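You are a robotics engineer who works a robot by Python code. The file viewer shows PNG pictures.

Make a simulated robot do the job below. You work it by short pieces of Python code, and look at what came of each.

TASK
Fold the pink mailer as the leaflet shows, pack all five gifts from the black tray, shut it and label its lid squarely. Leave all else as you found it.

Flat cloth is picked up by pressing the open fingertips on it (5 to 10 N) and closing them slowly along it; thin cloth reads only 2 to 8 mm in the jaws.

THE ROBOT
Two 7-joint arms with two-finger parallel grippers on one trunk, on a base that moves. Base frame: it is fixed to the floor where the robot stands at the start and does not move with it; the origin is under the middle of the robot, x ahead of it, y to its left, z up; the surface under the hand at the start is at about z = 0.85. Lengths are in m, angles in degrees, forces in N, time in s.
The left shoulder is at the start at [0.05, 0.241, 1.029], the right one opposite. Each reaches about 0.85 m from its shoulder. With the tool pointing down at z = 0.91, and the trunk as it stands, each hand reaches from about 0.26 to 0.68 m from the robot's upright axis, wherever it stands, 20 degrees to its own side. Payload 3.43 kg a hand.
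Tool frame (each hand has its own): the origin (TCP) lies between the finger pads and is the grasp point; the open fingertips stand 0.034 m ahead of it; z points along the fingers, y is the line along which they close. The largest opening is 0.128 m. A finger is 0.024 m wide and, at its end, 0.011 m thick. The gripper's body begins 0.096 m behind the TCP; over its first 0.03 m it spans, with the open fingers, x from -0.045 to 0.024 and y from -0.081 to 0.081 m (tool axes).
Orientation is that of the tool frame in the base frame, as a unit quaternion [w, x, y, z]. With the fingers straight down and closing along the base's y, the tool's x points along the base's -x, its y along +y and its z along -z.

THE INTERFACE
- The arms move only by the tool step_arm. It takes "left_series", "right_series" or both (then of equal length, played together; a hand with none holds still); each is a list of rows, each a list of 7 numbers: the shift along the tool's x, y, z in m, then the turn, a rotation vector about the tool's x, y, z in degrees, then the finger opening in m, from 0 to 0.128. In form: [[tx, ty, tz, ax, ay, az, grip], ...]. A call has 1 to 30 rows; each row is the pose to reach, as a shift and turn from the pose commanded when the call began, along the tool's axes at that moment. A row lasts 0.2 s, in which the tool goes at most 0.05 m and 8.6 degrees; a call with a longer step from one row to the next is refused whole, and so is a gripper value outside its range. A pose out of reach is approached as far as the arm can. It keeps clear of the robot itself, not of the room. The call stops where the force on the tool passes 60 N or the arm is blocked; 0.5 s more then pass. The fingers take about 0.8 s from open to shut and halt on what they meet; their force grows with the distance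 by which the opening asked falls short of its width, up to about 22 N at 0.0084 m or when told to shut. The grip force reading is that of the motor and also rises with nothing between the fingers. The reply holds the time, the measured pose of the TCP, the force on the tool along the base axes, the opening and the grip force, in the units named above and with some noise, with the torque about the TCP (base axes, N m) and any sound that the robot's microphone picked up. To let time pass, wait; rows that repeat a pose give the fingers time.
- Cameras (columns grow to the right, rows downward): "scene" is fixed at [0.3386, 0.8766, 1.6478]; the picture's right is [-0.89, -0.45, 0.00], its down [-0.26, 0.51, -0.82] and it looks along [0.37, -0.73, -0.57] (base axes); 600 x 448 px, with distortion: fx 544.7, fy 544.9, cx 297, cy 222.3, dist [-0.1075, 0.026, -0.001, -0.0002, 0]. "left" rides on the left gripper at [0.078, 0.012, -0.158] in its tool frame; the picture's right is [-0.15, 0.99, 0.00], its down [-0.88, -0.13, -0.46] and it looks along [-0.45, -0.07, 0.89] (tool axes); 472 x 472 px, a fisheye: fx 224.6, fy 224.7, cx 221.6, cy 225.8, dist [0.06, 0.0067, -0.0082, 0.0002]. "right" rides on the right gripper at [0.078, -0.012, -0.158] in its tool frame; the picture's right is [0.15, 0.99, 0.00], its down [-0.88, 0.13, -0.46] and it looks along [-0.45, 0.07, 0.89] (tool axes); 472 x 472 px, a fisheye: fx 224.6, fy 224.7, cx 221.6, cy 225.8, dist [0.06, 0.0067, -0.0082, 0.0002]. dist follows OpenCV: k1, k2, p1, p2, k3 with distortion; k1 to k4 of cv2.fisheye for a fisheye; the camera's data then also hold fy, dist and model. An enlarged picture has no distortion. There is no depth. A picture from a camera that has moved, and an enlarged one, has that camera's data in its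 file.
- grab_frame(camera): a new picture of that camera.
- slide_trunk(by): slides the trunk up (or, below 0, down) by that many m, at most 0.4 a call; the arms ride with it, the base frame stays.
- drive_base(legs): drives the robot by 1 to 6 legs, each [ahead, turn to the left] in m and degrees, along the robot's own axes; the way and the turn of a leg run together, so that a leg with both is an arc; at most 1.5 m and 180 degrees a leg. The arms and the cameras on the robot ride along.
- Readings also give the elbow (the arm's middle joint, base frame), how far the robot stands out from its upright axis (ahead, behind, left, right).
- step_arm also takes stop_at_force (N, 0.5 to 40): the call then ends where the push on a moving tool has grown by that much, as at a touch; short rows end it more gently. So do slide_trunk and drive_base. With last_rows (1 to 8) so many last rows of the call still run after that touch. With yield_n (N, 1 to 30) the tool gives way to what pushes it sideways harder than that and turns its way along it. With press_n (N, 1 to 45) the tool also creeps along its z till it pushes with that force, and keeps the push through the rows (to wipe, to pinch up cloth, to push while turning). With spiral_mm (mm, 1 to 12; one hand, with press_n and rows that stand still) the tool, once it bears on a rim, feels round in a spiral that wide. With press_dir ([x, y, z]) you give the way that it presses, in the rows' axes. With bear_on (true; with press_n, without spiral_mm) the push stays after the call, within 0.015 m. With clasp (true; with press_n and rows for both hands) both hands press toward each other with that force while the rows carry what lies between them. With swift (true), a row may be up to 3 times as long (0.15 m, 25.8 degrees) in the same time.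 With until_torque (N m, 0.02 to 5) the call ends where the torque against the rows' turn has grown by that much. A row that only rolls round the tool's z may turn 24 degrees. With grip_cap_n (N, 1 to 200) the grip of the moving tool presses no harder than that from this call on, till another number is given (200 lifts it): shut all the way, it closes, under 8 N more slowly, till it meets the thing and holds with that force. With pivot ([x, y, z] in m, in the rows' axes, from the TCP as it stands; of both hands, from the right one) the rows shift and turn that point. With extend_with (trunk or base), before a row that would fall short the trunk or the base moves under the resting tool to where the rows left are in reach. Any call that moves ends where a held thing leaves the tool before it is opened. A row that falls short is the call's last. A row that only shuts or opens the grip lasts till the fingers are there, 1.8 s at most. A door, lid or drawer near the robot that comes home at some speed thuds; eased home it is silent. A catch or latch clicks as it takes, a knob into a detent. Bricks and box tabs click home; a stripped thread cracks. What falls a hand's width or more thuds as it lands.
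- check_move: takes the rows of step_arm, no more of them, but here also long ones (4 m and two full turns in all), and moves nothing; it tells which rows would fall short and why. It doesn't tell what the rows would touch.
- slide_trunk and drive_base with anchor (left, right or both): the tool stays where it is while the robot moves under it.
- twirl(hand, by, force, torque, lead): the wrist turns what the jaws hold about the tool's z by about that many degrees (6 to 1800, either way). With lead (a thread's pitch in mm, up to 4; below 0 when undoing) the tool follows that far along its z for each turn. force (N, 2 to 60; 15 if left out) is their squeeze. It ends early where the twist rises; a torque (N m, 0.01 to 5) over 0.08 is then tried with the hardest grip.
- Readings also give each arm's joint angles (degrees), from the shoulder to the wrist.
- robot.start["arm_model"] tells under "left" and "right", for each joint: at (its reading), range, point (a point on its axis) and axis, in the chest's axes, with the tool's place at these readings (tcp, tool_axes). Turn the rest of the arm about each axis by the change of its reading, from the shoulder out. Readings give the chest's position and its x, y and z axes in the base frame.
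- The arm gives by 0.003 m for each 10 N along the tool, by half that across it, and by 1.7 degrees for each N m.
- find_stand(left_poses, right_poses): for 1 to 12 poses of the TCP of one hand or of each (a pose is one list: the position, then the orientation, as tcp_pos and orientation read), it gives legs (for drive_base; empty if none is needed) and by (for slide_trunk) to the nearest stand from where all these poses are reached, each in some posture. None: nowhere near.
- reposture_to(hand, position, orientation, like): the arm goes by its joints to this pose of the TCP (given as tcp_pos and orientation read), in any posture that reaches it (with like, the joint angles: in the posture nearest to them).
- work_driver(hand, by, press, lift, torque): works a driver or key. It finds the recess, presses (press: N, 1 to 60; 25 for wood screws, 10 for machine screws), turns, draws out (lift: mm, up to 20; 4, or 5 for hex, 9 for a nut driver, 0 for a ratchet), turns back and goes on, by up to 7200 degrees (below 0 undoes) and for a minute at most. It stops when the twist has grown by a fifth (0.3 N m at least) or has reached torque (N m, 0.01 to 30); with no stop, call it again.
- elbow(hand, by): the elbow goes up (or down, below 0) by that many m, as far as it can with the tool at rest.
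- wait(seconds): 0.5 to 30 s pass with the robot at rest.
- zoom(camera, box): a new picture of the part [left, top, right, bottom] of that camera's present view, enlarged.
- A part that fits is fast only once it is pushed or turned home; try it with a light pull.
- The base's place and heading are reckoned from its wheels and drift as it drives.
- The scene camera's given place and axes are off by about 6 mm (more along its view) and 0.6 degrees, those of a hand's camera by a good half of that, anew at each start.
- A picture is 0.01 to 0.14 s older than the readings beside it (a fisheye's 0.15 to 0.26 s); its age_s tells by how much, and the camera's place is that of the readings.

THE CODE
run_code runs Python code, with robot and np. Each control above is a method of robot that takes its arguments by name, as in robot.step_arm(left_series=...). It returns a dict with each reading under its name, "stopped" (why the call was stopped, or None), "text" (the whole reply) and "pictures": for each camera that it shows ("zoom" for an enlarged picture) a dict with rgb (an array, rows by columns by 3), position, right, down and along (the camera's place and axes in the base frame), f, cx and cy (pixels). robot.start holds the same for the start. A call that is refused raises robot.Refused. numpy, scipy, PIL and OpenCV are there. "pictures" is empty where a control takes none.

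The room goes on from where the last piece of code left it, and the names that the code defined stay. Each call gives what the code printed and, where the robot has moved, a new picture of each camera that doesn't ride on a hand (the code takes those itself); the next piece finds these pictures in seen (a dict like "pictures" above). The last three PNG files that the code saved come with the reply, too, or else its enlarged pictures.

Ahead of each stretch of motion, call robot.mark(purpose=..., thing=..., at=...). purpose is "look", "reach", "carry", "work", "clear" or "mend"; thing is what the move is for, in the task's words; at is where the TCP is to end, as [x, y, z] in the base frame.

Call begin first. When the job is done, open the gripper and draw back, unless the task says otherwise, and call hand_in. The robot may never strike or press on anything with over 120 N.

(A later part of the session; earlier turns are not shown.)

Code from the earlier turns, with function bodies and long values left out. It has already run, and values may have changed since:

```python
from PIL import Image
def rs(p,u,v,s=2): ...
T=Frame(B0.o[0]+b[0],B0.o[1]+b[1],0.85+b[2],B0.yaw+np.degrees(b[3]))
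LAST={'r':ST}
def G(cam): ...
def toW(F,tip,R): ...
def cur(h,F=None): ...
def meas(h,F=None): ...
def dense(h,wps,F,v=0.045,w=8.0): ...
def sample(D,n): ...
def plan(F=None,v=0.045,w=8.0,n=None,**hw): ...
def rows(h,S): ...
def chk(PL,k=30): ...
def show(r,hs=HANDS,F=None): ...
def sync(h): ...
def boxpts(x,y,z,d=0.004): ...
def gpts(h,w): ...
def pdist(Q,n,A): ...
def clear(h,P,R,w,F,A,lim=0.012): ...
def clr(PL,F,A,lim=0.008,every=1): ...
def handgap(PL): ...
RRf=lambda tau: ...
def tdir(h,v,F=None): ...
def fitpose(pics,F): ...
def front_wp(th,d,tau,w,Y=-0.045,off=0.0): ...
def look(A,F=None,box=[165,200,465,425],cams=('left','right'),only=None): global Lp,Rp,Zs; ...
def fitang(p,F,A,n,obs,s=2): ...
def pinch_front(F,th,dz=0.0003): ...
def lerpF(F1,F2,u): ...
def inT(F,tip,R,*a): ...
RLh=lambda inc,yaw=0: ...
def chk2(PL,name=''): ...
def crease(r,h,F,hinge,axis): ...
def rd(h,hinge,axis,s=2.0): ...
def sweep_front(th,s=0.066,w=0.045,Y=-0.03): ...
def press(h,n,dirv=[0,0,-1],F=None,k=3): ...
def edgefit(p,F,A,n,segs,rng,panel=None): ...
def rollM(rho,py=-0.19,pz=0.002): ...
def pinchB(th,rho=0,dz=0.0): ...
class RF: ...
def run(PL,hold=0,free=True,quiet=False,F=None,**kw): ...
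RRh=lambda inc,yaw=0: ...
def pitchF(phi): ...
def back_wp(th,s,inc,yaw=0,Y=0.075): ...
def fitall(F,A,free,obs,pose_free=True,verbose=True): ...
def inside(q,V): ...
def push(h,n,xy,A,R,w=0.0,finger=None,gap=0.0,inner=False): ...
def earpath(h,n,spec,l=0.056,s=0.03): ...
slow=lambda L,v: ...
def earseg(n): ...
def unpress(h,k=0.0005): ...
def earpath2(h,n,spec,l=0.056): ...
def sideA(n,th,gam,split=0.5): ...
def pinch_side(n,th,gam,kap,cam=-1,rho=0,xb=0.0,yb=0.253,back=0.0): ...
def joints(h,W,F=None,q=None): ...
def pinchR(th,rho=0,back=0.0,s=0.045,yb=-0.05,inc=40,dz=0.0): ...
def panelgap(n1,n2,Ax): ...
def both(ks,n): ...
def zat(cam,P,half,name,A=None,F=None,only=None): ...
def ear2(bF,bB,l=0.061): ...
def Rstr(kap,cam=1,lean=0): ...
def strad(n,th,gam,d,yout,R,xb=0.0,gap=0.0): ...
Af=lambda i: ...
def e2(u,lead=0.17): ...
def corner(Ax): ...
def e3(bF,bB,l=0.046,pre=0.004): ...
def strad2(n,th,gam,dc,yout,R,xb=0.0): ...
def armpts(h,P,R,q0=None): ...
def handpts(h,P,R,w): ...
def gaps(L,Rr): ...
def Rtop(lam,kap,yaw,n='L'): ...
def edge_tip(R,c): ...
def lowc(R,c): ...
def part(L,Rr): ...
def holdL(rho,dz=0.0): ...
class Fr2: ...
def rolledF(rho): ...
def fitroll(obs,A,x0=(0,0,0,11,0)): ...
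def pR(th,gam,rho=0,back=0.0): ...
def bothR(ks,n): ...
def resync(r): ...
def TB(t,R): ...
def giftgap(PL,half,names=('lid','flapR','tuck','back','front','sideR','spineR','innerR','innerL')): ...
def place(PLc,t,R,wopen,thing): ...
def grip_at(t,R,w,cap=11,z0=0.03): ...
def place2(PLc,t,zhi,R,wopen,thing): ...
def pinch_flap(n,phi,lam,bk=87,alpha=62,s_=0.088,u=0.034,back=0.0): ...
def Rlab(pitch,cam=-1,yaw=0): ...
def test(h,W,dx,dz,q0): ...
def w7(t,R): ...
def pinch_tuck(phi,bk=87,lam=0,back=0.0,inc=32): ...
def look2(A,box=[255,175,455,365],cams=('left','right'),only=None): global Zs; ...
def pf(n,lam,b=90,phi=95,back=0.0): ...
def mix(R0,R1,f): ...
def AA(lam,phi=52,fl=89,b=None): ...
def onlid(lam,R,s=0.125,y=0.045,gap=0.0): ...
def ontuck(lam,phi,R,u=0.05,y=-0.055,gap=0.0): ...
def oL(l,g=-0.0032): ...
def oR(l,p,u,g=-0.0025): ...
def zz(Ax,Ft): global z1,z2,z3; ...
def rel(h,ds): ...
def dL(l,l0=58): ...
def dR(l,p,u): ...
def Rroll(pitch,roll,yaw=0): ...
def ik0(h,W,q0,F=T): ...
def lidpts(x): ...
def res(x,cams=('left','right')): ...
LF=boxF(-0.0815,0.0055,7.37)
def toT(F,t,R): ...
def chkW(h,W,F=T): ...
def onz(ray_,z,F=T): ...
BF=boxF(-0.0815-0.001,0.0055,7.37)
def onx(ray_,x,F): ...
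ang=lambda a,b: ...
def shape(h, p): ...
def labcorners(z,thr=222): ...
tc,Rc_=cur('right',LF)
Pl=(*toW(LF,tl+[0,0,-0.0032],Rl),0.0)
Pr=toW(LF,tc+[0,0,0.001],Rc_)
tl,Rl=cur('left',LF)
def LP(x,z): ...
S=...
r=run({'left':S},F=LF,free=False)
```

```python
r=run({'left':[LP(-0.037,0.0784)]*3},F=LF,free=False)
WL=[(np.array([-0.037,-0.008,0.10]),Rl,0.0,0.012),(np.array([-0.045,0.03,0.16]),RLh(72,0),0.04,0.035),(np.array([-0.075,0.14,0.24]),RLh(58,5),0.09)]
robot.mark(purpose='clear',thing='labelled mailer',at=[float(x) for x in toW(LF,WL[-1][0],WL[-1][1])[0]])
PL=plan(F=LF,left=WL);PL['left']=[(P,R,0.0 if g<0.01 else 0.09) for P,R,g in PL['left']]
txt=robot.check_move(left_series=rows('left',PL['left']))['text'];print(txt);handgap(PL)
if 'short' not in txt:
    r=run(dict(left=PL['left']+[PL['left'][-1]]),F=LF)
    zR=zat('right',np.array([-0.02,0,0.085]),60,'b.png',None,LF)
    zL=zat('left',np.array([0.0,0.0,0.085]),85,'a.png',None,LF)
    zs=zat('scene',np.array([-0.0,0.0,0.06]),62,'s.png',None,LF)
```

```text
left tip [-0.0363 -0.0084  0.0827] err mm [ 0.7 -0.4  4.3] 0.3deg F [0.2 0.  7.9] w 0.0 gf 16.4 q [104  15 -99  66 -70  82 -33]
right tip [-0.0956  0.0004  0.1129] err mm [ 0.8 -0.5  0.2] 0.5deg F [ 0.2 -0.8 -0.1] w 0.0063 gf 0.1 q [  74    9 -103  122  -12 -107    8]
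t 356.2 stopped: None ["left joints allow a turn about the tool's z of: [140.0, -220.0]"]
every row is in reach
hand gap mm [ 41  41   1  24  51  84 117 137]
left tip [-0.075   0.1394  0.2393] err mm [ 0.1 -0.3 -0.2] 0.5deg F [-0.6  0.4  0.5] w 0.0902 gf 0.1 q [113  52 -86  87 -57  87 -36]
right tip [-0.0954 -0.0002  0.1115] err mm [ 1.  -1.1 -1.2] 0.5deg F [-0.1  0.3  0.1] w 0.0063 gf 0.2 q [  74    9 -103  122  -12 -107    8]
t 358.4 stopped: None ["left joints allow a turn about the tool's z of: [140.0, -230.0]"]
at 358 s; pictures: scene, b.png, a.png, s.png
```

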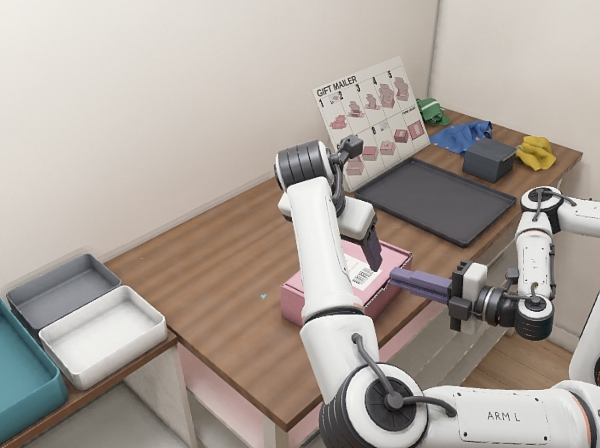

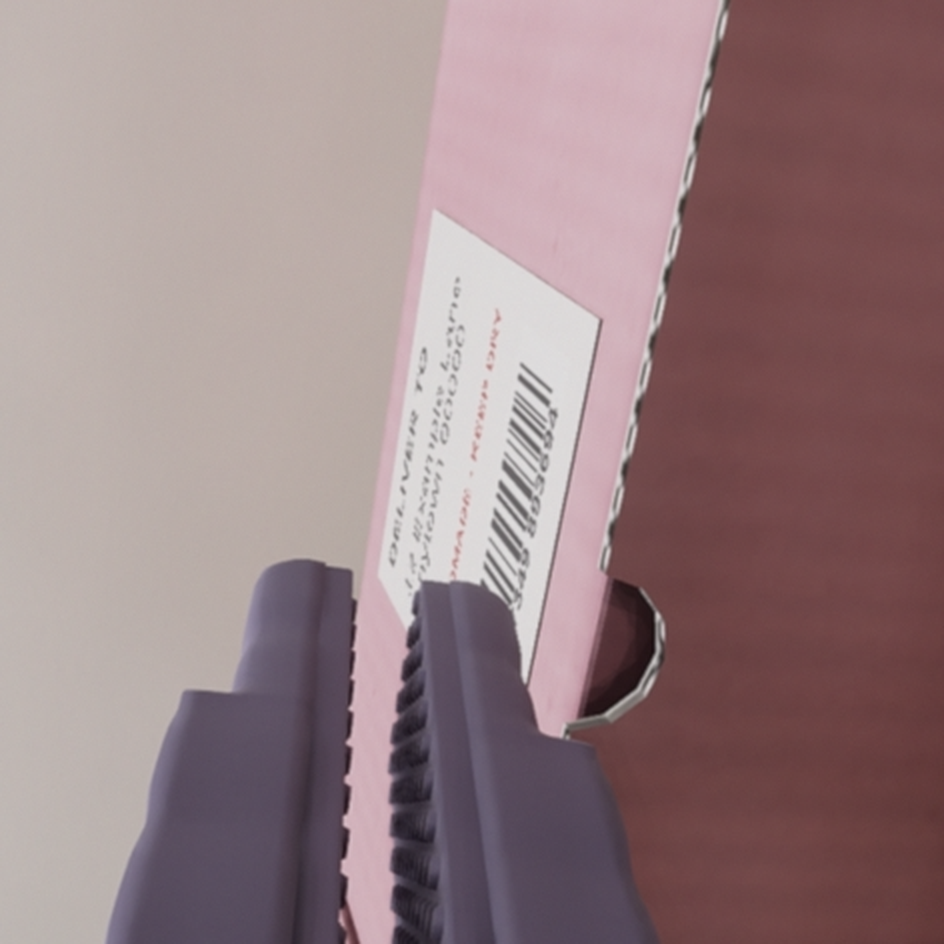

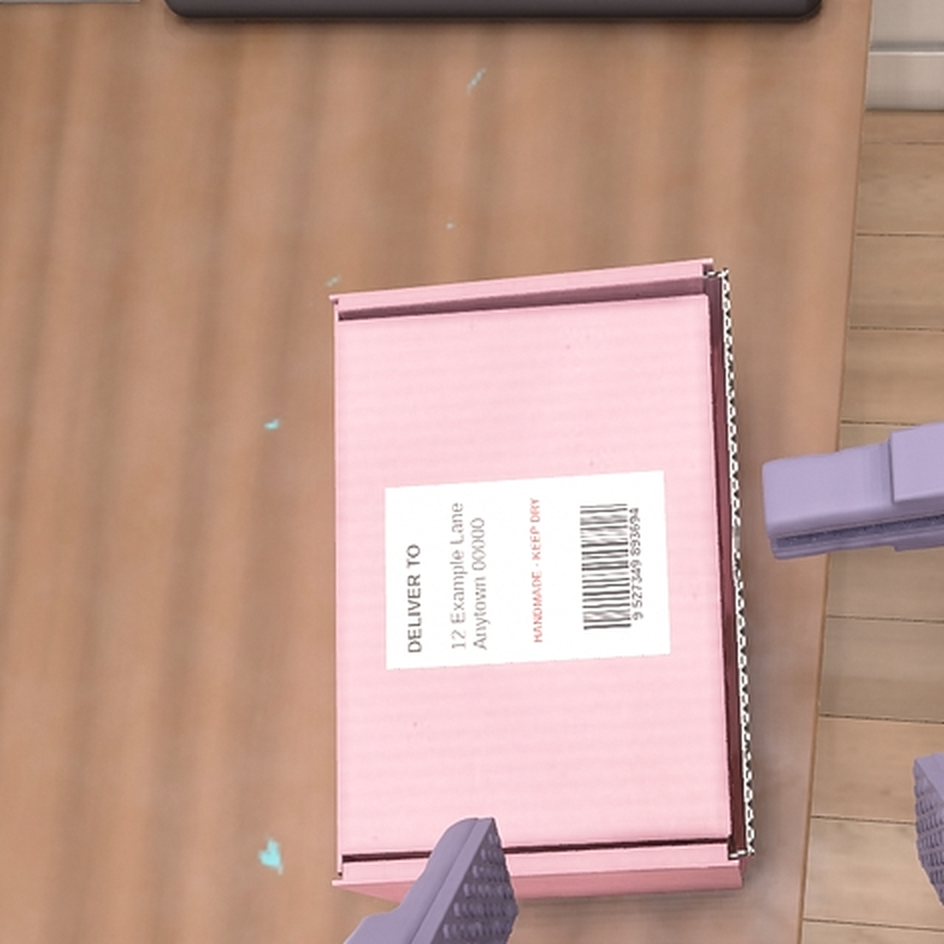

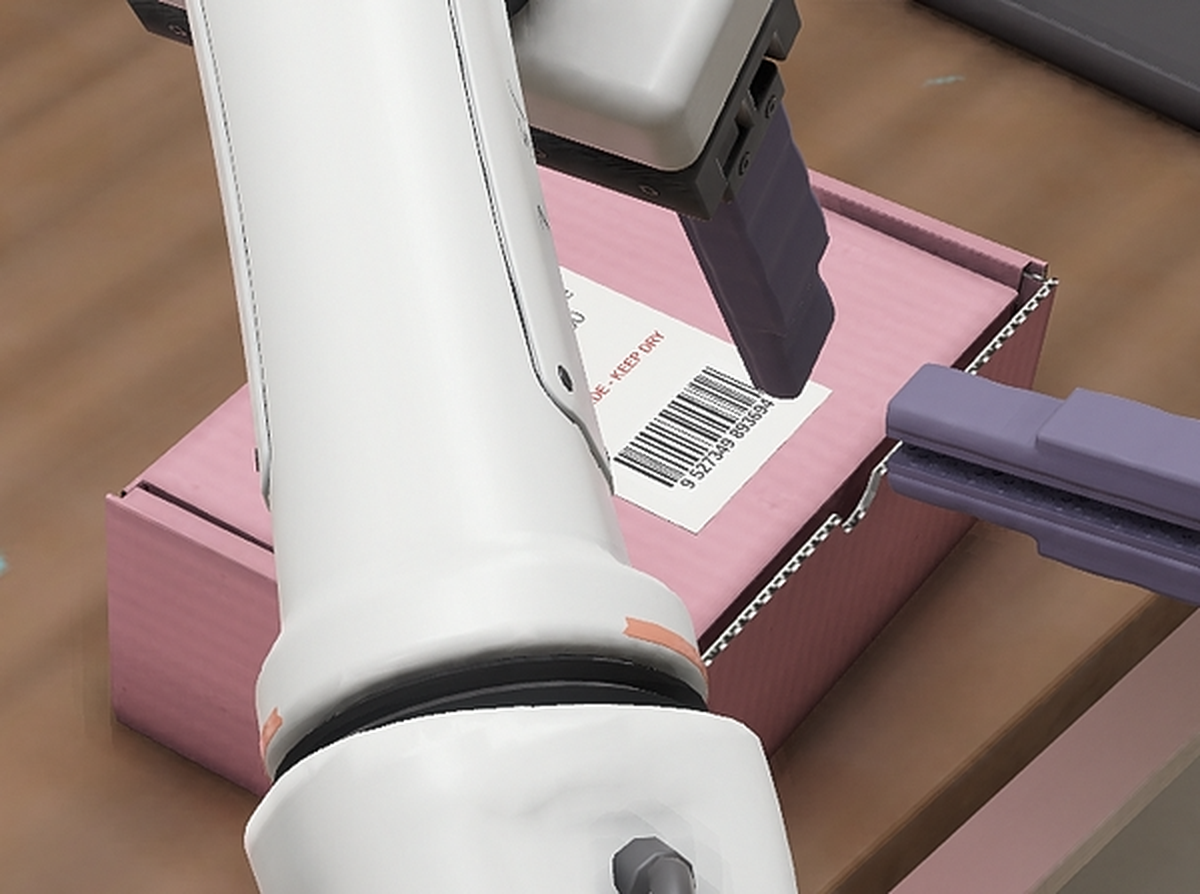

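```python
def onlidplane(ray_):
    z=0.082
    for _ in range(4):
        P=onz(ray_,z,LF);z=0.0795+(P[0]+0.076)*(0.0043/0.154)
    return P
lab=np.array([onlidplane(rs(zL,*p)) for p in [(385,489),(664,470),(670,653),(387,668)]]);lid=np.array([onlidplane(rs(zL,*p)) for p in [(335,320),(707,294),(729,836),(338,856)]])
def yaw4(Q): return np.degrees(np.mean([np.arctan2(*(Q[0]-Q[1])[[1,0]]),np.arctan2(*(Q[3]-Q[2])[[1,0]]),np.arctan2(*(Q[3]-Q[0])[[1,0]])-np.pi/2,np.arctan2(*(Q[2]-Q[1])[[1,0]])-np.pi/2]))
print('label centre - lid centre mm',1000*(lab.mean(0)-lid.mean(0))[:2],'twist deg',yaw4(lab)-yaw4(lid));print(lab,lid)
tc,Rc_=cur('right',T)
WR=[(tc+[-0.005,-0.04,0.035],Rlab(8,-1,7),0.007,0.03),(np.array([-0.175,-0.14,0.19]),Rlab(10,-1,8),0.05),(np.array([-0.17,-0.24,0.22]),Rlab(12,-1,8),0.09)]
PL=plan(F=T,right=WR);PL['right']=[(P,R,0.007 if g<0.02 else 0.09) for P,R,g in PL['right']]
txt=robot.check_move(right_series=rows('right',PL['right']))['text'];print(txt);handgap(PL);clr(PL,BF,AA(91.5,88),0.02)
```

```text
label centre - lid centre mm [-0.0793 -0.1655] twist deg -0.03358370796535093
[[ 0.0592 -0.037   0.0833]
 [-0.055  -0.0383  0.0801]
 [-0.0552  0.0376  0.0801]
 [ 0.0586  0.0381  0.0833]] [[ 0.08   -0.1116  0.0839]
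 [-0.0748 -0.1124  0.0795]
 [-0.0759  0.1116  0.0795]
 [ 0.0785  0.1135  0.0838]]
right hand would fall short: row 5, 6, 7 (row 5: joint 4 at its end (1 is at the shoulder); short by 0.032 m and 1.0 degrees; the last pose is in reach with the trunk moved by -0.15 m; with extend_with the robot looks for a place from which the rows are in reach)
hand gap mm [150 163 190 221 257 295 333]
at 358 s; pictures: scene
```

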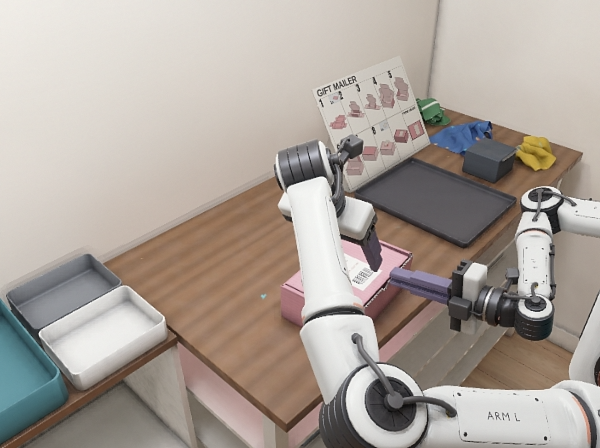

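```python
WR=[(tc+[0.003,-0.04,0.035],Rlab(9,-1,7),0.007,0.03),(np.array([-0.15,-0.13,0.185]),Rlab(16,-1,6),0.05),(np.array([-0.13,-0.23,0.21]),Rlab(24,-1,4),0.09)]
PL=plan(F=T,right=WR);PL['right']=[(P,R,0.007 if g<0.02 else 0.09) for P,R,g in PL['right']]
txt=robot.check_move(right_series=rows('right',PL['right']))['text'];print(txt);clr(PL,BF,AA(91.5,88),0.02)
if 'short' not in txt:
    robot.mark(purpose='clear',thing='labelled mailer',at=[float(x) for x in PL['right'][-1][0]])
    r=run(PL,F=T)
    r=robot.wait(seconds=3);LAST['r']=r;show(r,F=T)
    zL=zat('left',np.array([0.0,0.0,0.085]),85,'a.png',None,LF)
    Rp=G('right');Image.fromarray(Rp['rgb']).resize((944,944),Image.LANCZOS).save('r.png')
    s0=robot.start['pictures']['scene']['rgb'];s1=G('scene')['rgb'];Image.fromarray(np.hstack([s0,s1])).resize((1800,672),Image.LANCZOS).save('s.png')
```

```text
every row is in reach
left tip [-0.1738  0.1344  0.2392] err mm [ 0.1 -0.1 -0.3] 0.4deg F [ 0.3 -0.   0.3] w 0.0902 gf 0.1 q [113  52 -86  87 -57  87 -36]
right tip [-0.127  -0.2297  0.2087] err mm [ 1.1  0.4 -0.6] 0.9deg F [-0.4 -0.4 -0.3] w 0.0902 gf 0.2 q [ 90  57 -78 137  35 -80 -14]
t 360.6 stopped: None ["right joints allow a turn about the tool's z of: [270.0, -200.0]"]
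left tip [-0.1739  0.1343  0.2392] err mm [-0.  -0.1 -0.3] 0.4deg F [ 0.4 -0.4 -0.2] w 0.0902 gf 0.1 q [113  52 -86  87 -57  87 -36]
right tip [-0.1271 -0.2297  0.2087] err mm [ 1.   0.4 -0.6] 0.9deg F [-0.1 -0.8 -0.1] w 0.0902 gf 0.1 q [ 90  57 -78 137  35 -81 -14]
t 363.6 stopped: None []
at 364 s; pictures: scene, a.png, r.png, s.png
```

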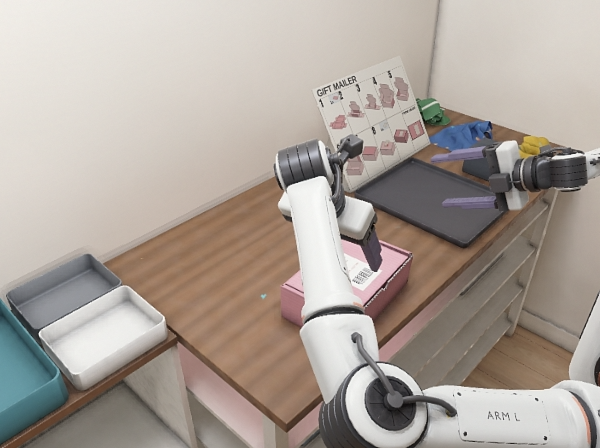

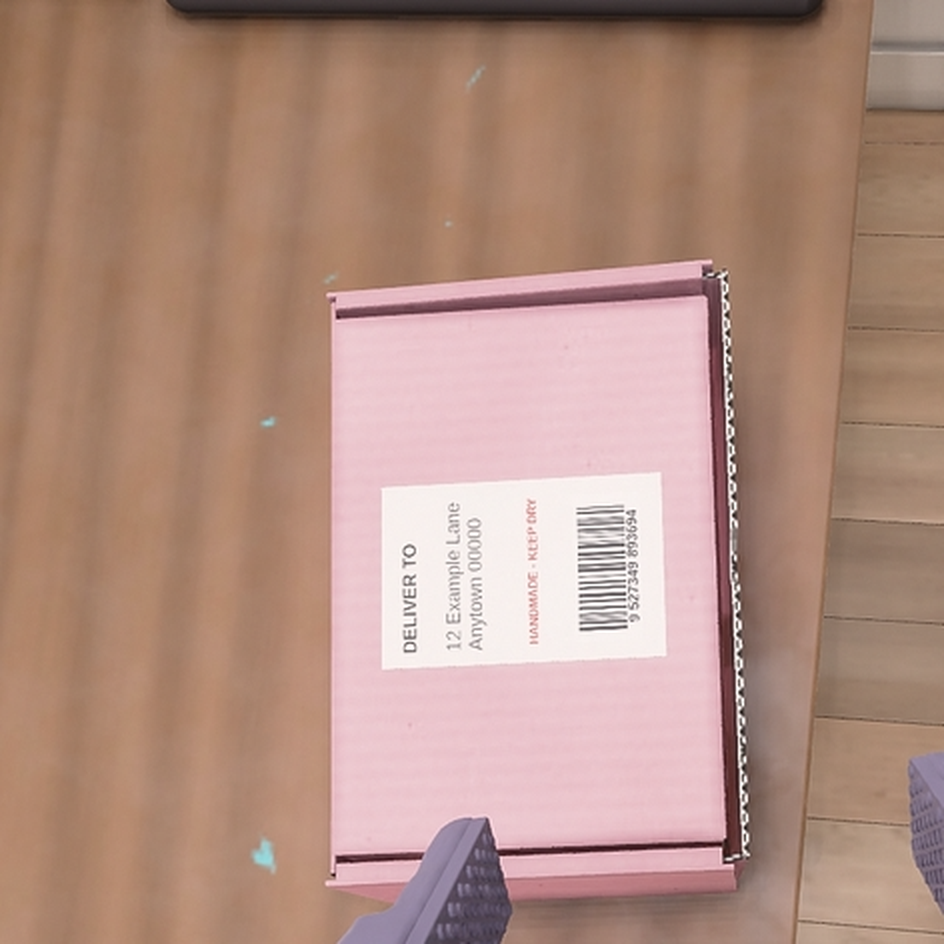

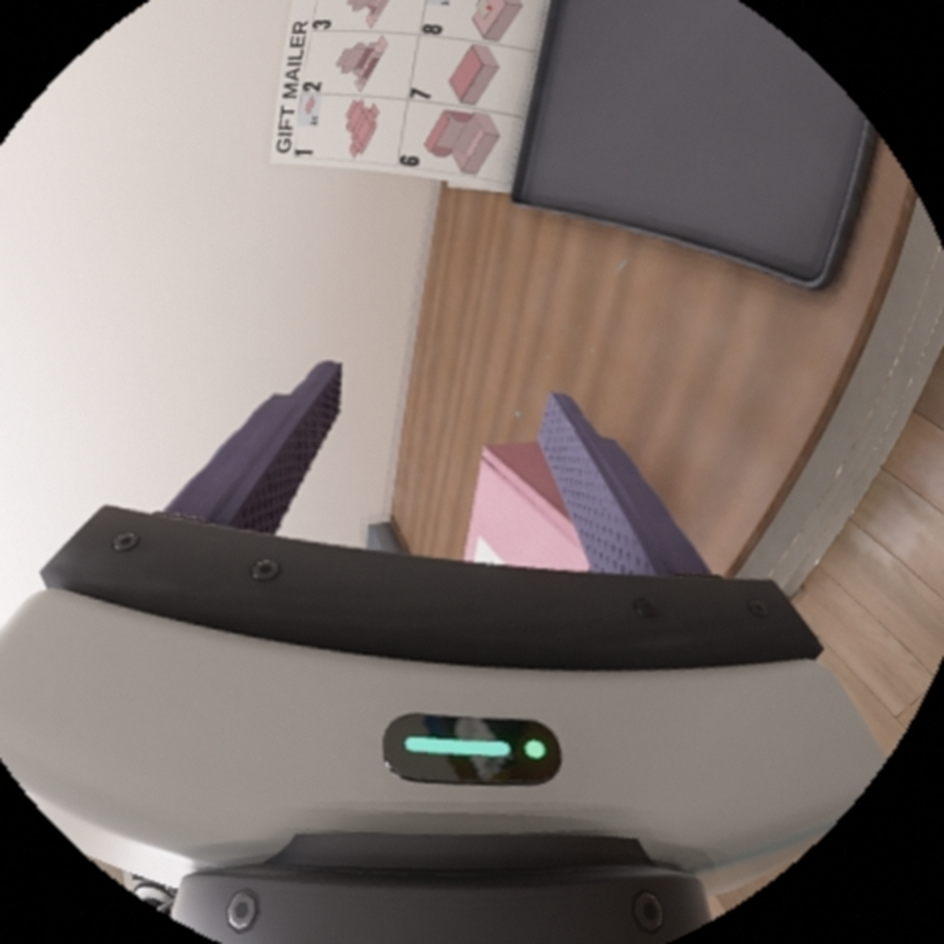

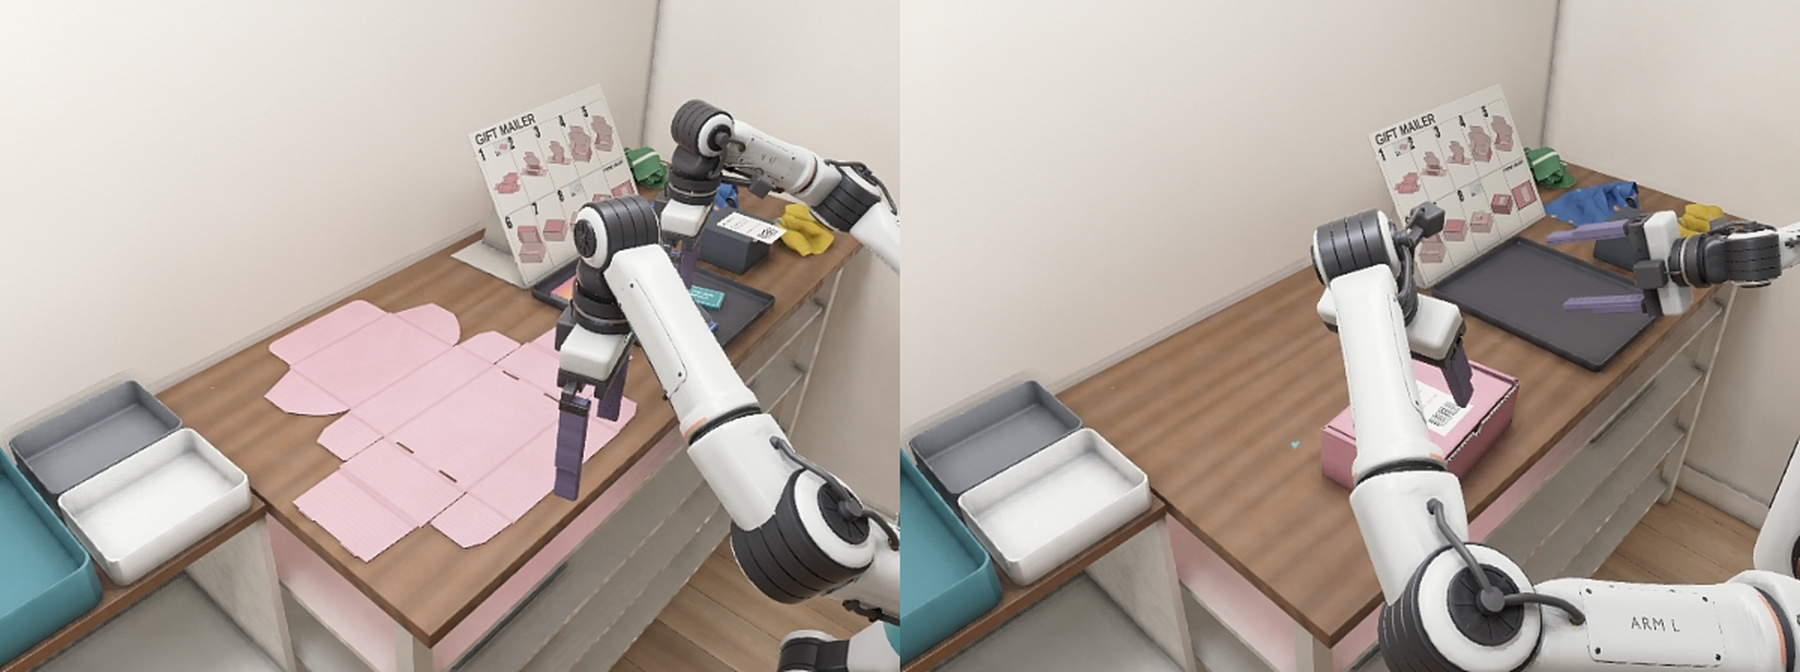

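Request:
hand_in()

```text
Handed in.
```

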